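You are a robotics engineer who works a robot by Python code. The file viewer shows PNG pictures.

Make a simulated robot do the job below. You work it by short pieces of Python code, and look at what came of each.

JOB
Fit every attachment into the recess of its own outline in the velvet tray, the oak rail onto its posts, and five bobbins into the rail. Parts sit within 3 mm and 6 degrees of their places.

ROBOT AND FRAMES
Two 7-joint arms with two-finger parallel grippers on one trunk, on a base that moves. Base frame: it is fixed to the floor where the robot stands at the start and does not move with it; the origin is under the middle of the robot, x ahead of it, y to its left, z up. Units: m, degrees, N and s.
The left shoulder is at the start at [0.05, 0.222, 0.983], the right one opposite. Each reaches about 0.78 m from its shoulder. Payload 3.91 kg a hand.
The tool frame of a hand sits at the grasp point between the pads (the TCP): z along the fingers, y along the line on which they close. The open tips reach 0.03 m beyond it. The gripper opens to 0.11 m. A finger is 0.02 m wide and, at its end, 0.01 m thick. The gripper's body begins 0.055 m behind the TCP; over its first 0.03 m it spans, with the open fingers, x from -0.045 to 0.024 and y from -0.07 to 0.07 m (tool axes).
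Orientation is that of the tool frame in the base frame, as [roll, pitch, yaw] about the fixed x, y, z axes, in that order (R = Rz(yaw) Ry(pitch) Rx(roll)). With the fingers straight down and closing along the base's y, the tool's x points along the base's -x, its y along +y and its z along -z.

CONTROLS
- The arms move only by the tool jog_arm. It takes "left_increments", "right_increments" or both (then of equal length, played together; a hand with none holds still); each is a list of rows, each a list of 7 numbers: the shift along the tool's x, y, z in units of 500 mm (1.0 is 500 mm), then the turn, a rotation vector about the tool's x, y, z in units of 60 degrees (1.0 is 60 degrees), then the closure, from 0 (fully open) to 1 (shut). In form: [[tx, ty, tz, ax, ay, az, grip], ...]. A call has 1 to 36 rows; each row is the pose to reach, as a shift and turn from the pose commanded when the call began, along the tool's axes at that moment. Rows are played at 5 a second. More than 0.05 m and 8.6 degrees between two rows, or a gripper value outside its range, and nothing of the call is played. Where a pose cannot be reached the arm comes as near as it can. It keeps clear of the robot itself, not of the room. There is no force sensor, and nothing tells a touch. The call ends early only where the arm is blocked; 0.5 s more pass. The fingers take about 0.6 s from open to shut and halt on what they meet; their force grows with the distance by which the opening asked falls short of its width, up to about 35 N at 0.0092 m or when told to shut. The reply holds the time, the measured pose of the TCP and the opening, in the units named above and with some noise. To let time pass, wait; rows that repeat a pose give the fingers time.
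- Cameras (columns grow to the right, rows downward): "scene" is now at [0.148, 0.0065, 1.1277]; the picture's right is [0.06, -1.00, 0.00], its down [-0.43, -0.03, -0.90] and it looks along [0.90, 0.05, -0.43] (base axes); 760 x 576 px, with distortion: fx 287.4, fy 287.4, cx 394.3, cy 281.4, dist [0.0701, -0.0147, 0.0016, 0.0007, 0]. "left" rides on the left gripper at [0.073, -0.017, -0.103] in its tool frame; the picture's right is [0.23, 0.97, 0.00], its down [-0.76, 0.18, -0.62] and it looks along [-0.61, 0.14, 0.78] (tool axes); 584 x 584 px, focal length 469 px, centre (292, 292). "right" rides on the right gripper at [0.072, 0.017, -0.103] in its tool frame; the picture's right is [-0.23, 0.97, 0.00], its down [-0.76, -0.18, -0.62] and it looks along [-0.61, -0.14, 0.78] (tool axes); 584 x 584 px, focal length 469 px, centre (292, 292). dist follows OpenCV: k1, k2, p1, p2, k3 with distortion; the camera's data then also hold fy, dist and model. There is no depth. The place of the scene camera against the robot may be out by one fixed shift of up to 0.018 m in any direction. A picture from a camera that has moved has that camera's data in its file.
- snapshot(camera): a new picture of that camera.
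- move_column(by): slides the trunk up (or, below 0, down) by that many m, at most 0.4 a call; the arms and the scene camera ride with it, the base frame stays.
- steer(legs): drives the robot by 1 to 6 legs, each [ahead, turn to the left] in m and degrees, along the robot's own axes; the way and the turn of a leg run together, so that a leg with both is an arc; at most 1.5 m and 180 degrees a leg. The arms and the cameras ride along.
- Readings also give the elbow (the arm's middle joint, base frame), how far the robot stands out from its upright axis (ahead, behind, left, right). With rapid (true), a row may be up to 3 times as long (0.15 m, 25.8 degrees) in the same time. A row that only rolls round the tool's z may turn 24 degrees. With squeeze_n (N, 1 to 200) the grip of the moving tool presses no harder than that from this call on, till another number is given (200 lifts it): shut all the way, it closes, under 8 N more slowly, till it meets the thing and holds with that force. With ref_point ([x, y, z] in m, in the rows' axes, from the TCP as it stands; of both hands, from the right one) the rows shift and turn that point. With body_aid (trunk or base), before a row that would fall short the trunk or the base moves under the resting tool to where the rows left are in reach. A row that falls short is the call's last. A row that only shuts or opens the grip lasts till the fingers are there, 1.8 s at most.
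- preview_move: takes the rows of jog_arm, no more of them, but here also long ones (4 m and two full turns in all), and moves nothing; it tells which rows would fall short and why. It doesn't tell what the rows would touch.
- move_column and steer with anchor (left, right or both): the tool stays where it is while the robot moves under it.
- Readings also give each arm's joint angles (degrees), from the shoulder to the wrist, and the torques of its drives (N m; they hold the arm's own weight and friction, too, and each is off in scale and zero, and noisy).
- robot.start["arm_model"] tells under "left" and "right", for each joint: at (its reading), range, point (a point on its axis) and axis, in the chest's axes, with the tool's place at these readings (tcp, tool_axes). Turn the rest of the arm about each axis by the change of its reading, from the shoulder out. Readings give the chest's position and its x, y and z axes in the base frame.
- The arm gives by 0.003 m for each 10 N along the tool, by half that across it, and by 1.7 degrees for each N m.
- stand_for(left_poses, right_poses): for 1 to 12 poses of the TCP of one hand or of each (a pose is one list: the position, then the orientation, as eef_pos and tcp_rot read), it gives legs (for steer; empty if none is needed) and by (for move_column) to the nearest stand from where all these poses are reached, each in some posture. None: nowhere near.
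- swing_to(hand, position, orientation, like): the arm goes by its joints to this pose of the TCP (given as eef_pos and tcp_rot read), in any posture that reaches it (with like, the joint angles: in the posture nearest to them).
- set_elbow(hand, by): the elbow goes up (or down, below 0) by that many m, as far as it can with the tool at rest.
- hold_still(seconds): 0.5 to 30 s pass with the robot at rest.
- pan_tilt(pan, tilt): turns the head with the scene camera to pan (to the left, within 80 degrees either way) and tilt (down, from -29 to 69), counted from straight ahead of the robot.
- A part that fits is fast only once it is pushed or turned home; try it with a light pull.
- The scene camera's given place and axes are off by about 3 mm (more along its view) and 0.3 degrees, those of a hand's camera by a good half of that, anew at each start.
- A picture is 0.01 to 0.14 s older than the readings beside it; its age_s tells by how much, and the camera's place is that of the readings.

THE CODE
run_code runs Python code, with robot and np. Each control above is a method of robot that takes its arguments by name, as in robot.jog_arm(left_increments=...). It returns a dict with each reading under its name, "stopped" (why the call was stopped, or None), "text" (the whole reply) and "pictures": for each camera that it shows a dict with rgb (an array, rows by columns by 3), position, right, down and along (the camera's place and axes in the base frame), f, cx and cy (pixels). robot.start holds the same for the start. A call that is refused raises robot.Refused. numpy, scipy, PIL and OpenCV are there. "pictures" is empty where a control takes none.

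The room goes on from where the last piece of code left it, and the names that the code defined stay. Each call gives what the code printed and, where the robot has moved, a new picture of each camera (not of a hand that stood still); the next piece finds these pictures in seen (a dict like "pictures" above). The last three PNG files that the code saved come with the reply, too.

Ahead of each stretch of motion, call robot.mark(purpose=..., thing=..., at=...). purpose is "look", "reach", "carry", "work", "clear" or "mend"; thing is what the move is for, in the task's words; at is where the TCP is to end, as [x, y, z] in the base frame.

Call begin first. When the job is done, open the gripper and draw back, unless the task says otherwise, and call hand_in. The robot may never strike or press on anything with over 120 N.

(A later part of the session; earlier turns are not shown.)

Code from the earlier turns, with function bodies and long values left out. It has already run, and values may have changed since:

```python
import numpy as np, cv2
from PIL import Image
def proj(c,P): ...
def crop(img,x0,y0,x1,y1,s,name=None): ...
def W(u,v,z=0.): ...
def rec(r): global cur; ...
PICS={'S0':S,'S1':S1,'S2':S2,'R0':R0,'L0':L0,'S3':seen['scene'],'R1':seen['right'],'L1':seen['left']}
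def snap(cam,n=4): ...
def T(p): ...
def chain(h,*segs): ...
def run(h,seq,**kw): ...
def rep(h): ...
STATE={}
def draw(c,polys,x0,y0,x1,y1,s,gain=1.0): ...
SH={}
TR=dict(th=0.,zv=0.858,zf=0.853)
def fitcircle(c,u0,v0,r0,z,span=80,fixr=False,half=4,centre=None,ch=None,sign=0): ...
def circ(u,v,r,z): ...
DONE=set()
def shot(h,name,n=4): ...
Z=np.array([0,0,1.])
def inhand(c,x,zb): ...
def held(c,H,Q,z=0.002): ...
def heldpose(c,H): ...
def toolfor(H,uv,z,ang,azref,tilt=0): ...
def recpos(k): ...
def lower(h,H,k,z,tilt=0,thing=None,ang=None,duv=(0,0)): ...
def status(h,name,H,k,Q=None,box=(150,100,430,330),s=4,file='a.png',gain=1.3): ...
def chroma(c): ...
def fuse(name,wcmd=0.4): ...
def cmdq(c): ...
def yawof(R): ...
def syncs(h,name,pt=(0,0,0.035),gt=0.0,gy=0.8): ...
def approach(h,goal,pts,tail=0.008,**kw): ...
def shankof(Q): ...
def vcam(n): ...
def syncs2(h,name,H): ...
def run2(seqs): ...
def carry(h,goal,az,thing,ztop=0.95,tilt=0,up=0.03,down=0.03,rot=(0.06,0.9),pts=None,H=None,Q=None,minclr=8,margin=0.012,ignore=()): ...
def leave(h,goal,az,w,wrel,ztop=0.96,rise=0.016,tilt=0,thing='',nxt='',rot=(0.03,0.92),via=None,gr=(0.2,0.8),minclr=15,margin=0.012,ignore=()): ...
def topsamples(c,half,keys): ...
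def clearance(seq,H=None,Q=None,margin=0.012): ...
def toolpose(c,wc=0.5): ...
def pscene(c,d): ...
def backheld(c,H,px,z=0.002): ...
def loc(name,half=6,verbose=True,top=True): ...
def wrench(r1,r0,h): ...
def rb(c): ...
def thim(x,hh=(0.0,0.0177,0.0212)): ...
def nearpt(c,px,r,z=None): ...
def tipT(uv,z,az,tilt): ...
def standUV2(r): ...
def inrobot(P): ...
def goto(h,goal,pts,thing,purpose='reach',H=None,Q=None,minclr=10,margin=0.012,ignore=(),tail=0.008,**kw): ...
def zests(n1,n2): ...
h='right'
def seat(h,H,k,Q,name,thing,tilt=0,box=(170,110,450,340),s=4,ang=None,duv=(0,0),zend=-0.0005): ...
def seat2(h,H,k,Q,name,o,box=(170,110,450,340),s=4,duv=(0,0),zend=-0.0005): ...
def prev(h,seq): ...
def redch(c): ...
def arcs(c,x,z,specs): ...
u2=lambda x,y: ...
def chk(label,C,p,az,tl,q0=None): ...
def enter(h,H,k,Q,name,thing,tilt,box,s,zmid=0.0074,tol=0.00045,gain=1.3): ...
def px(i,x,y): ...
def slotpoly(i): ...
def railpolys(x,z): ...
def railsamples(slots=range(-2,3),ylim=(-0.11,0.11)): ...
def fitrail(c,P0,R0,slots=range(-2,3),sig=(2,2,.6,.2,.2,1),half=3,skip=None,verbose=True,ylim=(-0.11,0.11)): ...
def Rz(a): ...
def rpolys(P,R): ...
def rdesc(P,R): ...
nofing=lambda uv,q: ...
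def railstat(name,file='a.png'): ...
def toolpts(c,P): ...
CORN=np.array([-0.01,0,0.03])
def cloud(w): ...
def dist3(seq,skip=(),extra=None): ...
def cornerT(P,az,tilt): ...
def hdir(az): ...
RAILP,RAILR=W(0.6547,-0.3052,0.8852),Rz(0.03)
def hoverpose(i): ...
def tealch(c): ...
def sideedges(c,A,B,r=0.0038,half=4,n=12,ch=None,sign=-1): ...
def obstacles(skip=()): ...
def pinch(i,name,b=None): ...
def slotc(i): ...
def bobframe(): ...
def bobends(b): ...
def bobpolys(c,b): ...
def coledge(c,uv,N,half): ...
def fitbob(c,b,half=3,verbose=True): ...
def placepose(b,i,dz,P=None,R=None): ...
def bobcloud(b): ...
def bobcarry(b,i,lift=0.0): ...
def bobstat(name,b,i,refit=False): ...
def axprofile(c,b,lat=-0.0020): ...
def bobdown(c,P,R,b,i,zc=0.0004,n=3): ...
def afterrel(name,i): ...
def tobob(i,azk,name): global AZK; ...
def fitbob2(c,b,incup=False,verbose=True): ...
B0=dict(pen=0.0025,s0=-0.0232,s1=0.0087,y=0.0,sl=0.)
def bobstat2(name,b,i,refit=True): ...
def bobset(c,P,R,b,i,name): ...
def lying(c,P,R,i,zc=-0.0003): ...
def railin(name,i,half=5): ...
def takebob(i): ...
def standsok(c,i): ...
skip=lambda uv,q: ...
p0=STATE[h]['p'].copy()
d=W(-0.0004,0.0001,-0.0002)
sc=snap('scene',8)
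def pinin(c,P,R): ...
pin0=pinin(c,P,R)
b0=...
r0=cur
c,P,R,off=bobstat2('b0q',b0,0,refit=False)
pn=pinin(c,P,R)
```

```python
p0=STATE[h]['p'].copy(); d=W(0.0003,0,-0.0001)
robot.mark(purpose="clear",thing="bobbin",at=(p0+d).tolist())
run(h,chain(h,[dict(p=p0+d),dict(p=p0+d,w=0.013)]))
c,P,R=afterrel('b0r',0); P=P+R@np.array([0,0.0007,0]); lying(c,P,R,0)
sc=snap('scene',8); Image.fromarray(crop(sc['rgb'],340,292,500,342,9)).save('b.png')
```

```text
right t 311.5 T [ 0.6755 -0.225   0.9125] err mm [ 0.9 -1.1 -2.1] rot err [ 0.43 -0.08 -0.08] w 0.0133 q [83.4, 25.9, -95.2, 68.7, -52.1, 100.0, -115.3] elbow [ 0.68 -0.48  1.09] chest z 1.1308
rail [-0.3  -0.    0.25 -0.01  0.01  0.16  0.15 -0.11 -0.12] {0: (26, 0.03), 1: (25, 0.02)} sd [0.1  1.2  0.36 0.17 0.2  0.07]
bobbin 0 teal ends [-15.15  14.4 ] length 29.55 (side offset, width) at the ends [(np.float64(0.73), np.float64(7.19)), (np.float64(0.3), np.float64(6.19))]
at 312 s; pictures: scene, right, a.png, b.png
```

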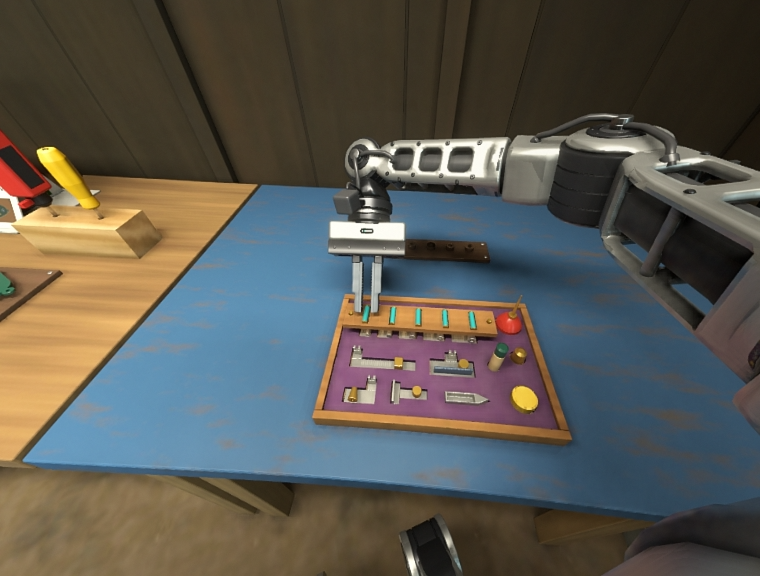

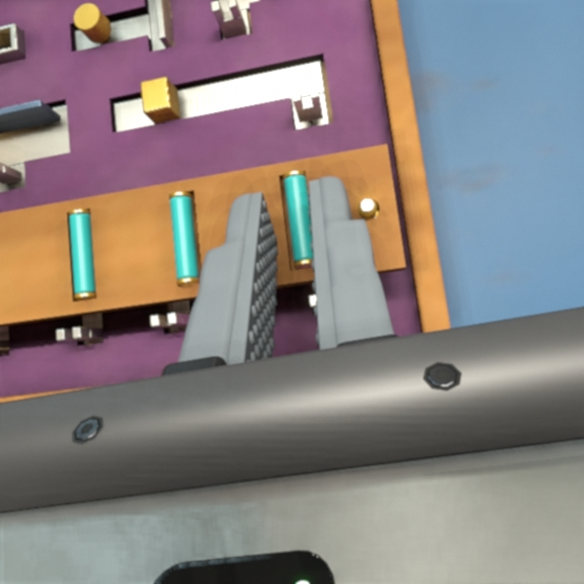

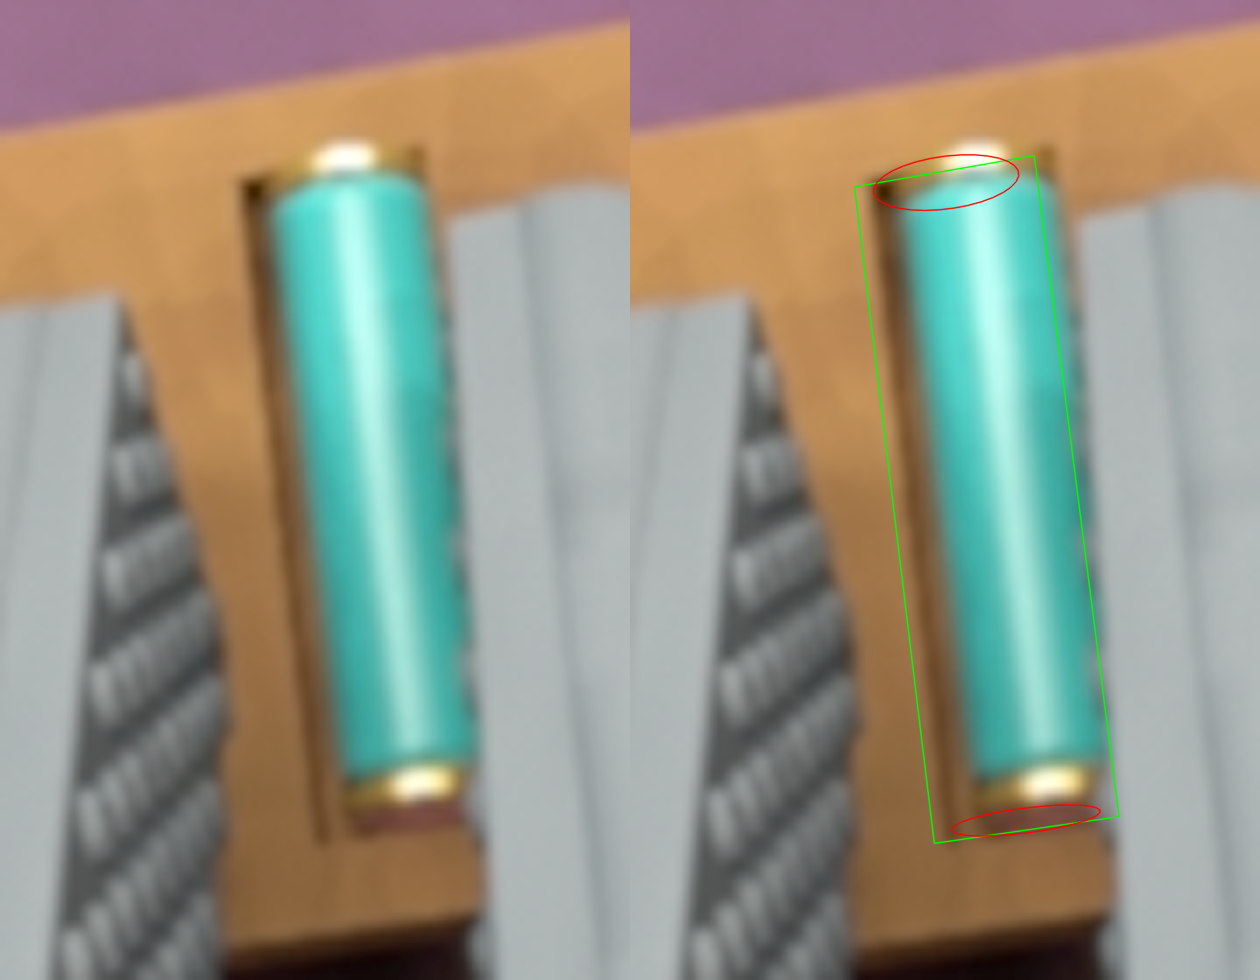

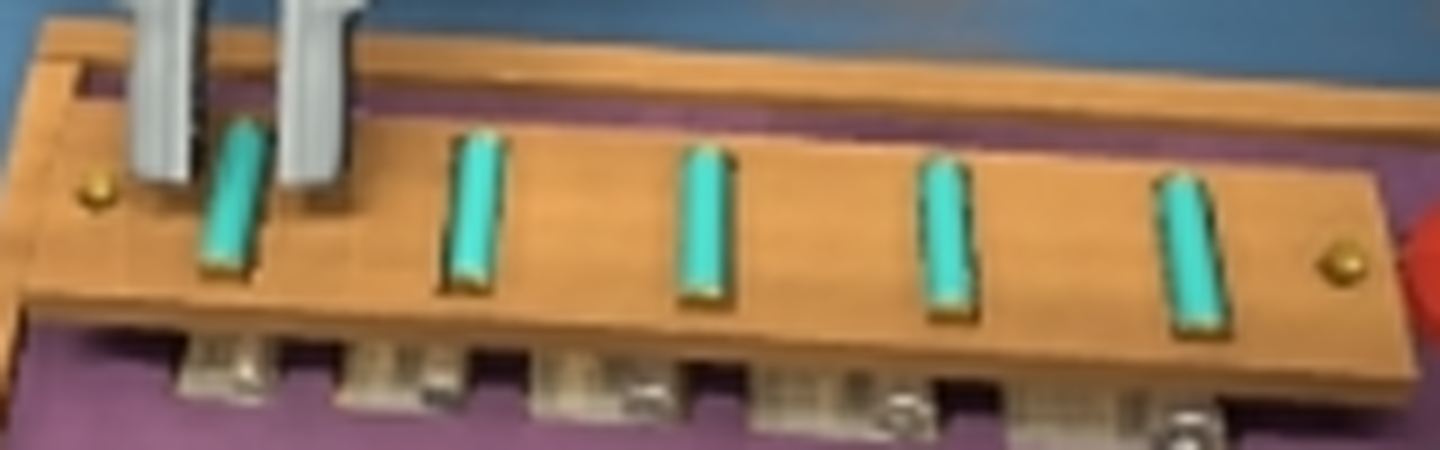

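```python
DONE.add('bob0')
goal=W(0.745,-0.345,1.06); p=STATE[h]['p'].copy()
first=[dict(p=p+Z*0.005),dict(p=p+Z*0.015)]
seq=chain(h,first,dict(pts=[p+Z*0.05,goal+W(-0.02,0.05,-0.03),goal],az=0,tilt=-45,w=0.11,gr=(0.12,0.9),vend=0.006))
t=prev(h,seq); print(len(seq),dist3(seq),t)
if 'every row' in t:
    robot.mark(purpose="clear",thing="bobbin",at=goal.tolist()); run(h,seq)
    shot(h,'F1',n=6); c=loc('F1')
    Image.fromarray(draw(c,[],20,0,584,340,3,1.0)).save('a.png')
    sc=snap('scene',10); PICS['SF']=sc; Image.fromarray(crop(sc['rgb'],305,280,580,455,5)).save('b.png')
```

```text
10 {'pinL': (7.5, 0.0), 'rail': (6.1, 0.0), 'tray': (18.3, 0.0)} every row is in reach
right t 314.1 T [ 0.7454 -0.3456  1.0584] err mm [ 0.4 -0.6 -1.6] rot err [ 0.57 -0.1   0.13] w 0.1095 q [110.4, 37.7, -116.4, 64.3, -35.1, 115.1, -127.7] elbow [ 0.67 -0.54  1.21] chest z 1.1333
loc F1 0 280 med [0.42] d [ 0.07 -0.    0.1 ] [-0.02 -0.02 -0.1 ] bias [0.   0.11 0.  ] sd [0.46 0.49 0.52 0.11 0.11 0.07]
at 314 s; pictures: scene, right, a.png, b.png
```

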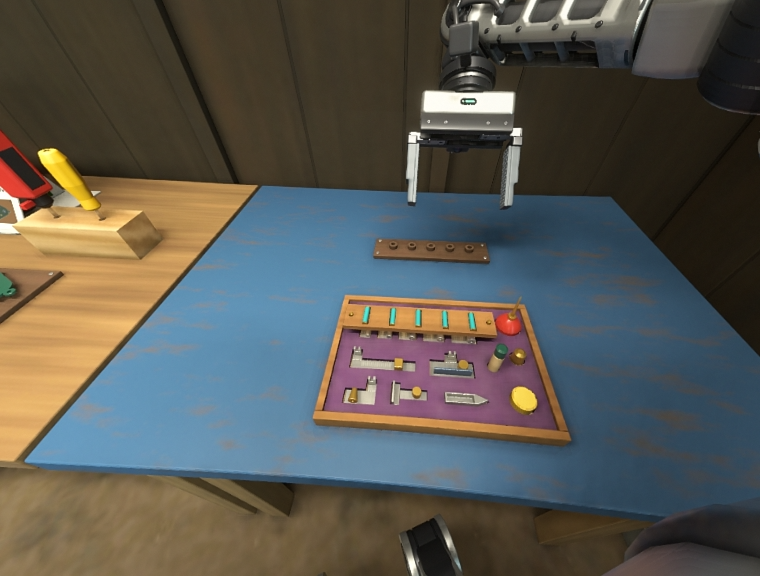

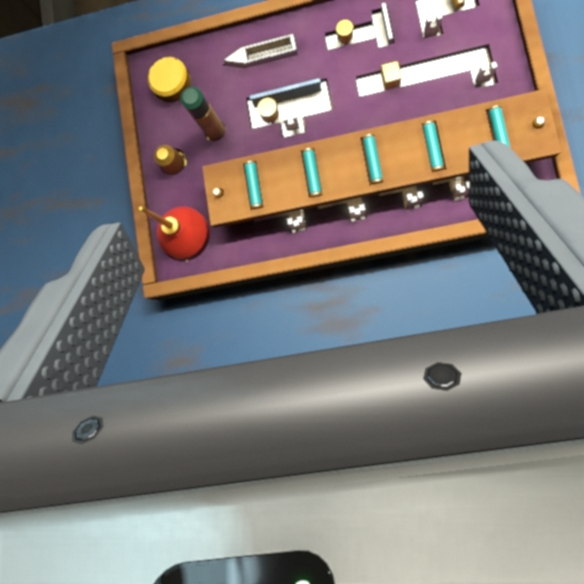

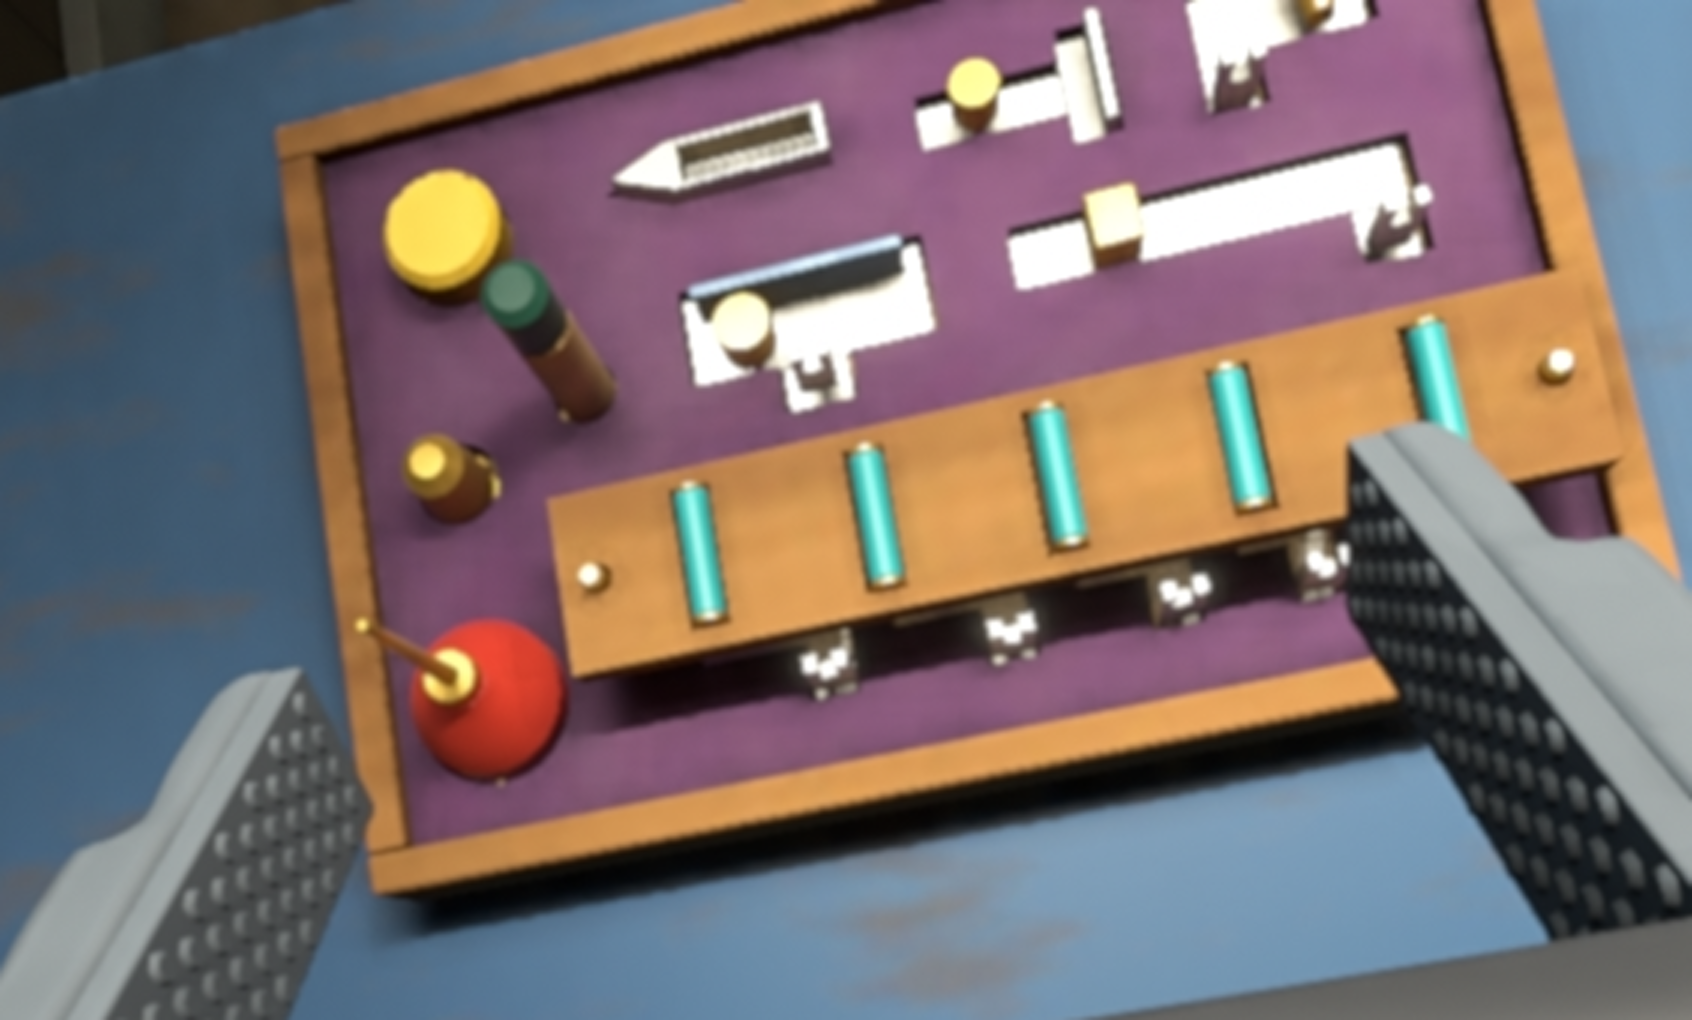

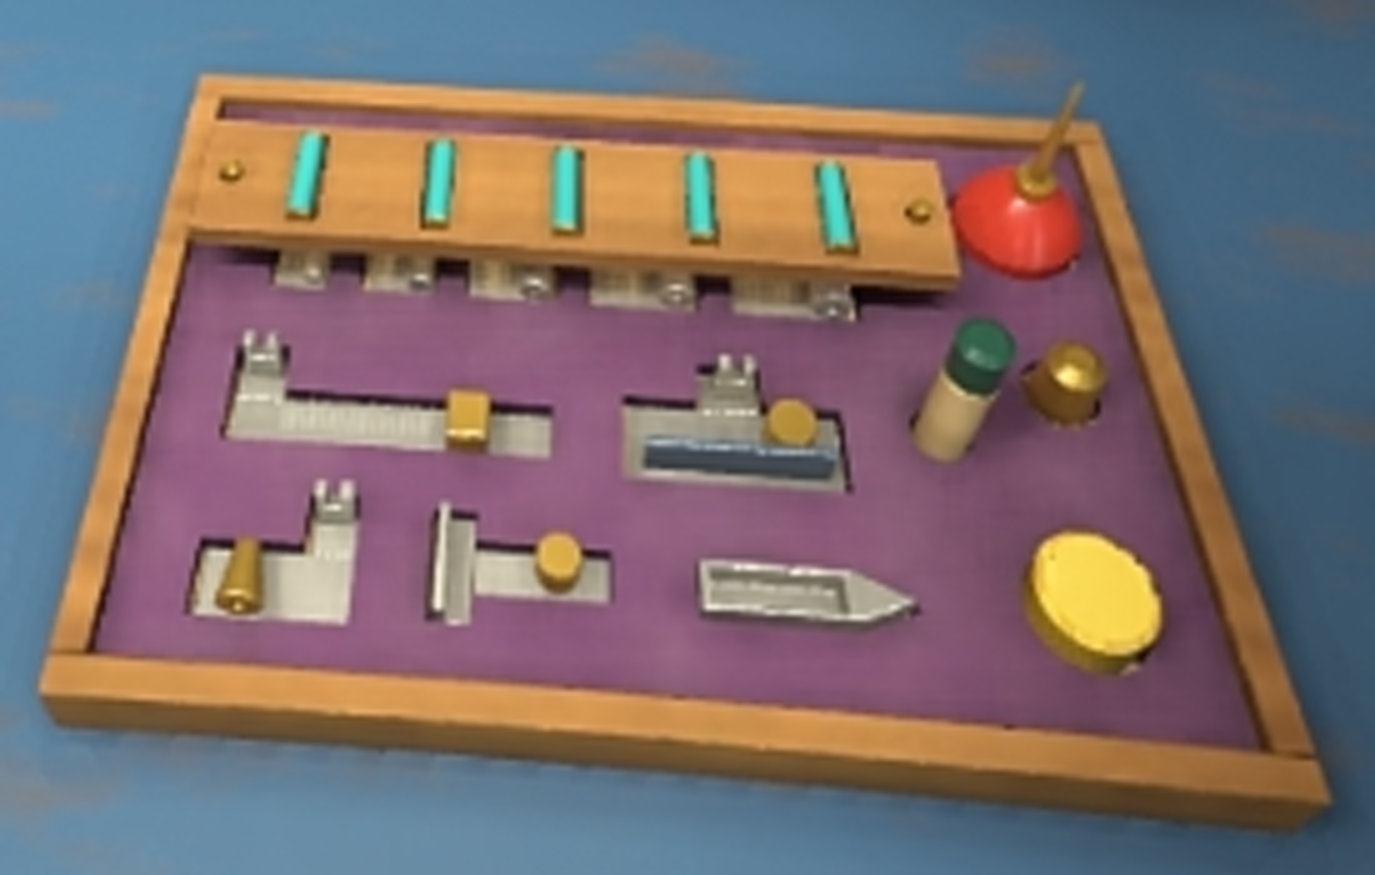

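```python
views=['b4q','b3p','Ro3','F1']
for n in ('b4q','b3p','b2p','b1p','b0r'): loc(n,verbose=False)
tiles=[];meta=[]
tops={'thimble':0.876,'needle':0.911,'wax':0.8713,'oil':0.927}
for k,z in tops.items():
    for n in ('b4q','b3p','F1'):
        c=vcam(n); uv=proj(c,W(*recpos(k),z))[0].round().astype(int); r_=36
        im=np.pad(c['rgb'],((80,80),(80,80),(0,0))); cc=dict(c,rgb=im,cx=c['cx']+80,cy=c['cy']+80)
        x0,y0=uv[0]-r_+80,uv[1]-r_+80
        t=draw(cc,[(W(*recpos(k),z)[None],(255,0,0)),(circ(*recpos(k),SH[k][1][2],TR['zv']),(0,255,0))],x0,y0,x0+2*r_,y0+2*r_,5,1.1); cv2.putText(t,k+' '+n,(3,14),0,0.5,(0,255,0),1); tiles.append(t); meta.append((k,n,x0-80,y0-80))
Image.fromarray(np.vstack([np.hstack([tiles[3*j+i] for j in range(4)]) for i in range(3)])).save('a.png')
c=vcam('F1'); skip=lambda uv,q:(uv[:,0]>465)|np.array([any(abs(y-(0.08-0.04*j))<0.008 for j in range(5)) for y in q[:,1]])
PF,RF=fitrail(c,RAILP,RAILR,sig=(1.2,.3,.8,.2,.2,.3),half=3,skip=skip); rdesc(PF,RF)
for i in (1,2,3,4): lying(c,PF,RF,i)
```

```text
Traceback (most recent call last):
  File "code188", line 10, in <module>
    t=draw(cc,[(W(*recpos(k),z)[None],(255,0,0)),(circ(*recpos(k),SH[k][1][2],TR['zv']),(0,255,0))],x0,y0,x0+2*r_,y0+2*r_,5,1.1); cv2.putText(t,k+' '+n,(3,14),0,0.5,(0,255,0),1); tiles.append(t); meta.append((k,n,x0-80,y0-80))
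cv2.error: OpenCV(4.12.0) /io/opencv/modules/imgproc/src/resize.cpp:4208: error: (-215:Assertion failed) !ssize.empty() in function 'resize'
at 314 s; pictures: none, as the robot has not moved
```

```python
tiles=[];meta=[]; PAD=200
for k,z in tops.items():
    for n in ('b4q','b3p','F1'):
        c=vcam(n); uv=proj(c,W(*recpos(k),z))[0].round().astype(int); r_=36
        im=np.pad(c['rgb'],((PAD,PAD),(PAD,PAD),(0,0))); cc=dict(c,rgb=im,cx=c['cx']+PAD,cy=c['cy']+PAD)
        x0,y0=uv[0]-r_+PAD,uv[1]-r_+PAD
        t=draw(cc,[(W(*recpos(k),z)[None],(255,0,0)),(circ(*recpos(k),SH[k][1][2],TR['zv']),(0,255,0))],x0,y0,x0+2*r_,y0+2*r_,5,1.1); cv2.putText(t,k+' '+n,(3,14),0,0.5,(0,255,0),1); tiles.append(t); meta.append((k,n,x0-PAD,y0-PAD))
Image.fromarray(np.vstack([np.hstack([tiles[3*j+i] for j in range(4)]) for i in range(3)])).save('a.png')
c=vcam('F1'); skip=lambda uv,q:(uv[:,0]>465)|np.array([any(abs(y-(0.08-0.04*j))<0.008 for j in range(5)) for y in q[:,1]])
PF,RF=fitrail(c,RAILP,RAILR,sig=(1.2,.3,.8,.2,.2,.3),half=3,skip=skip); rdesc(PF,RF)
for i in (1,2,3,4): lying(c,PF,RF,i)
```

```text
rail [ 0.22  0.    0.71 -0.03  0.09  0.18  0.18 -0.11 -0.12] {0: (56, 0.03), 1: (51, 0.05)} sd [0.23 0.3  0.59 0.19 0.19 0.08]
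rail top at [ 0.6549 -0.3052  0.8859] yaw 0.21 slope along -0.03 across -0.09
bobbin 1 teal ends [-15.1   14.95] length 30.05 (side offset, width) at the ends [(np.float64(0.29), np.float64(7.21)), (np.float64(0.16), np.float64(7.19))]
bobbin 2 teal ends [-15.1   14.95] length 30.05 (side offset, width) at the ends [(np.float64(1.43), np.float64(7.13)), (np.float64(1.41), np.float64(7.17))]
bobbin 3 teal ends [-14.95  15.05] length 30.0 (side offset, width) at the ends [(np.float64(1.08), np.float64(7.37)), (np.float64(0.99), np.float64(7.52))]
bobbin 4 teal ends [-15.2   14.55] length 29.75 (side offset, width) at the ends [(np.float64(0.81), np.float64(7.53)), (np.float64(0.8), np.float64(7.48))]
at 314 s; pictures: a.png
```

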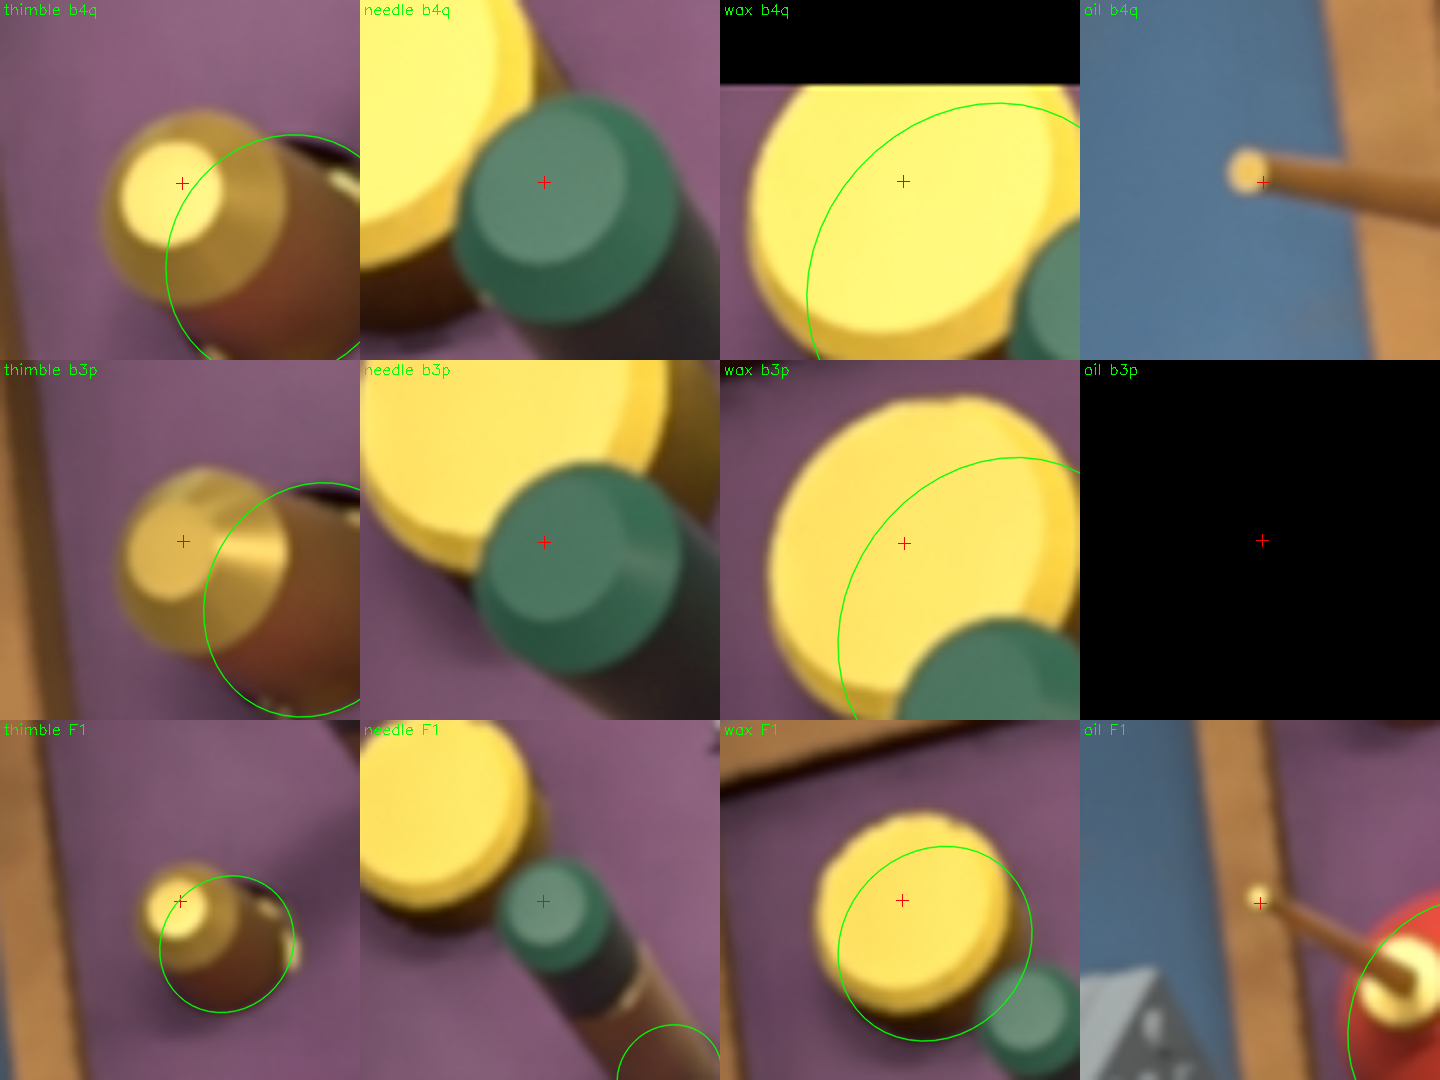

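Request:
hand_in()

```text
Handed in.
```

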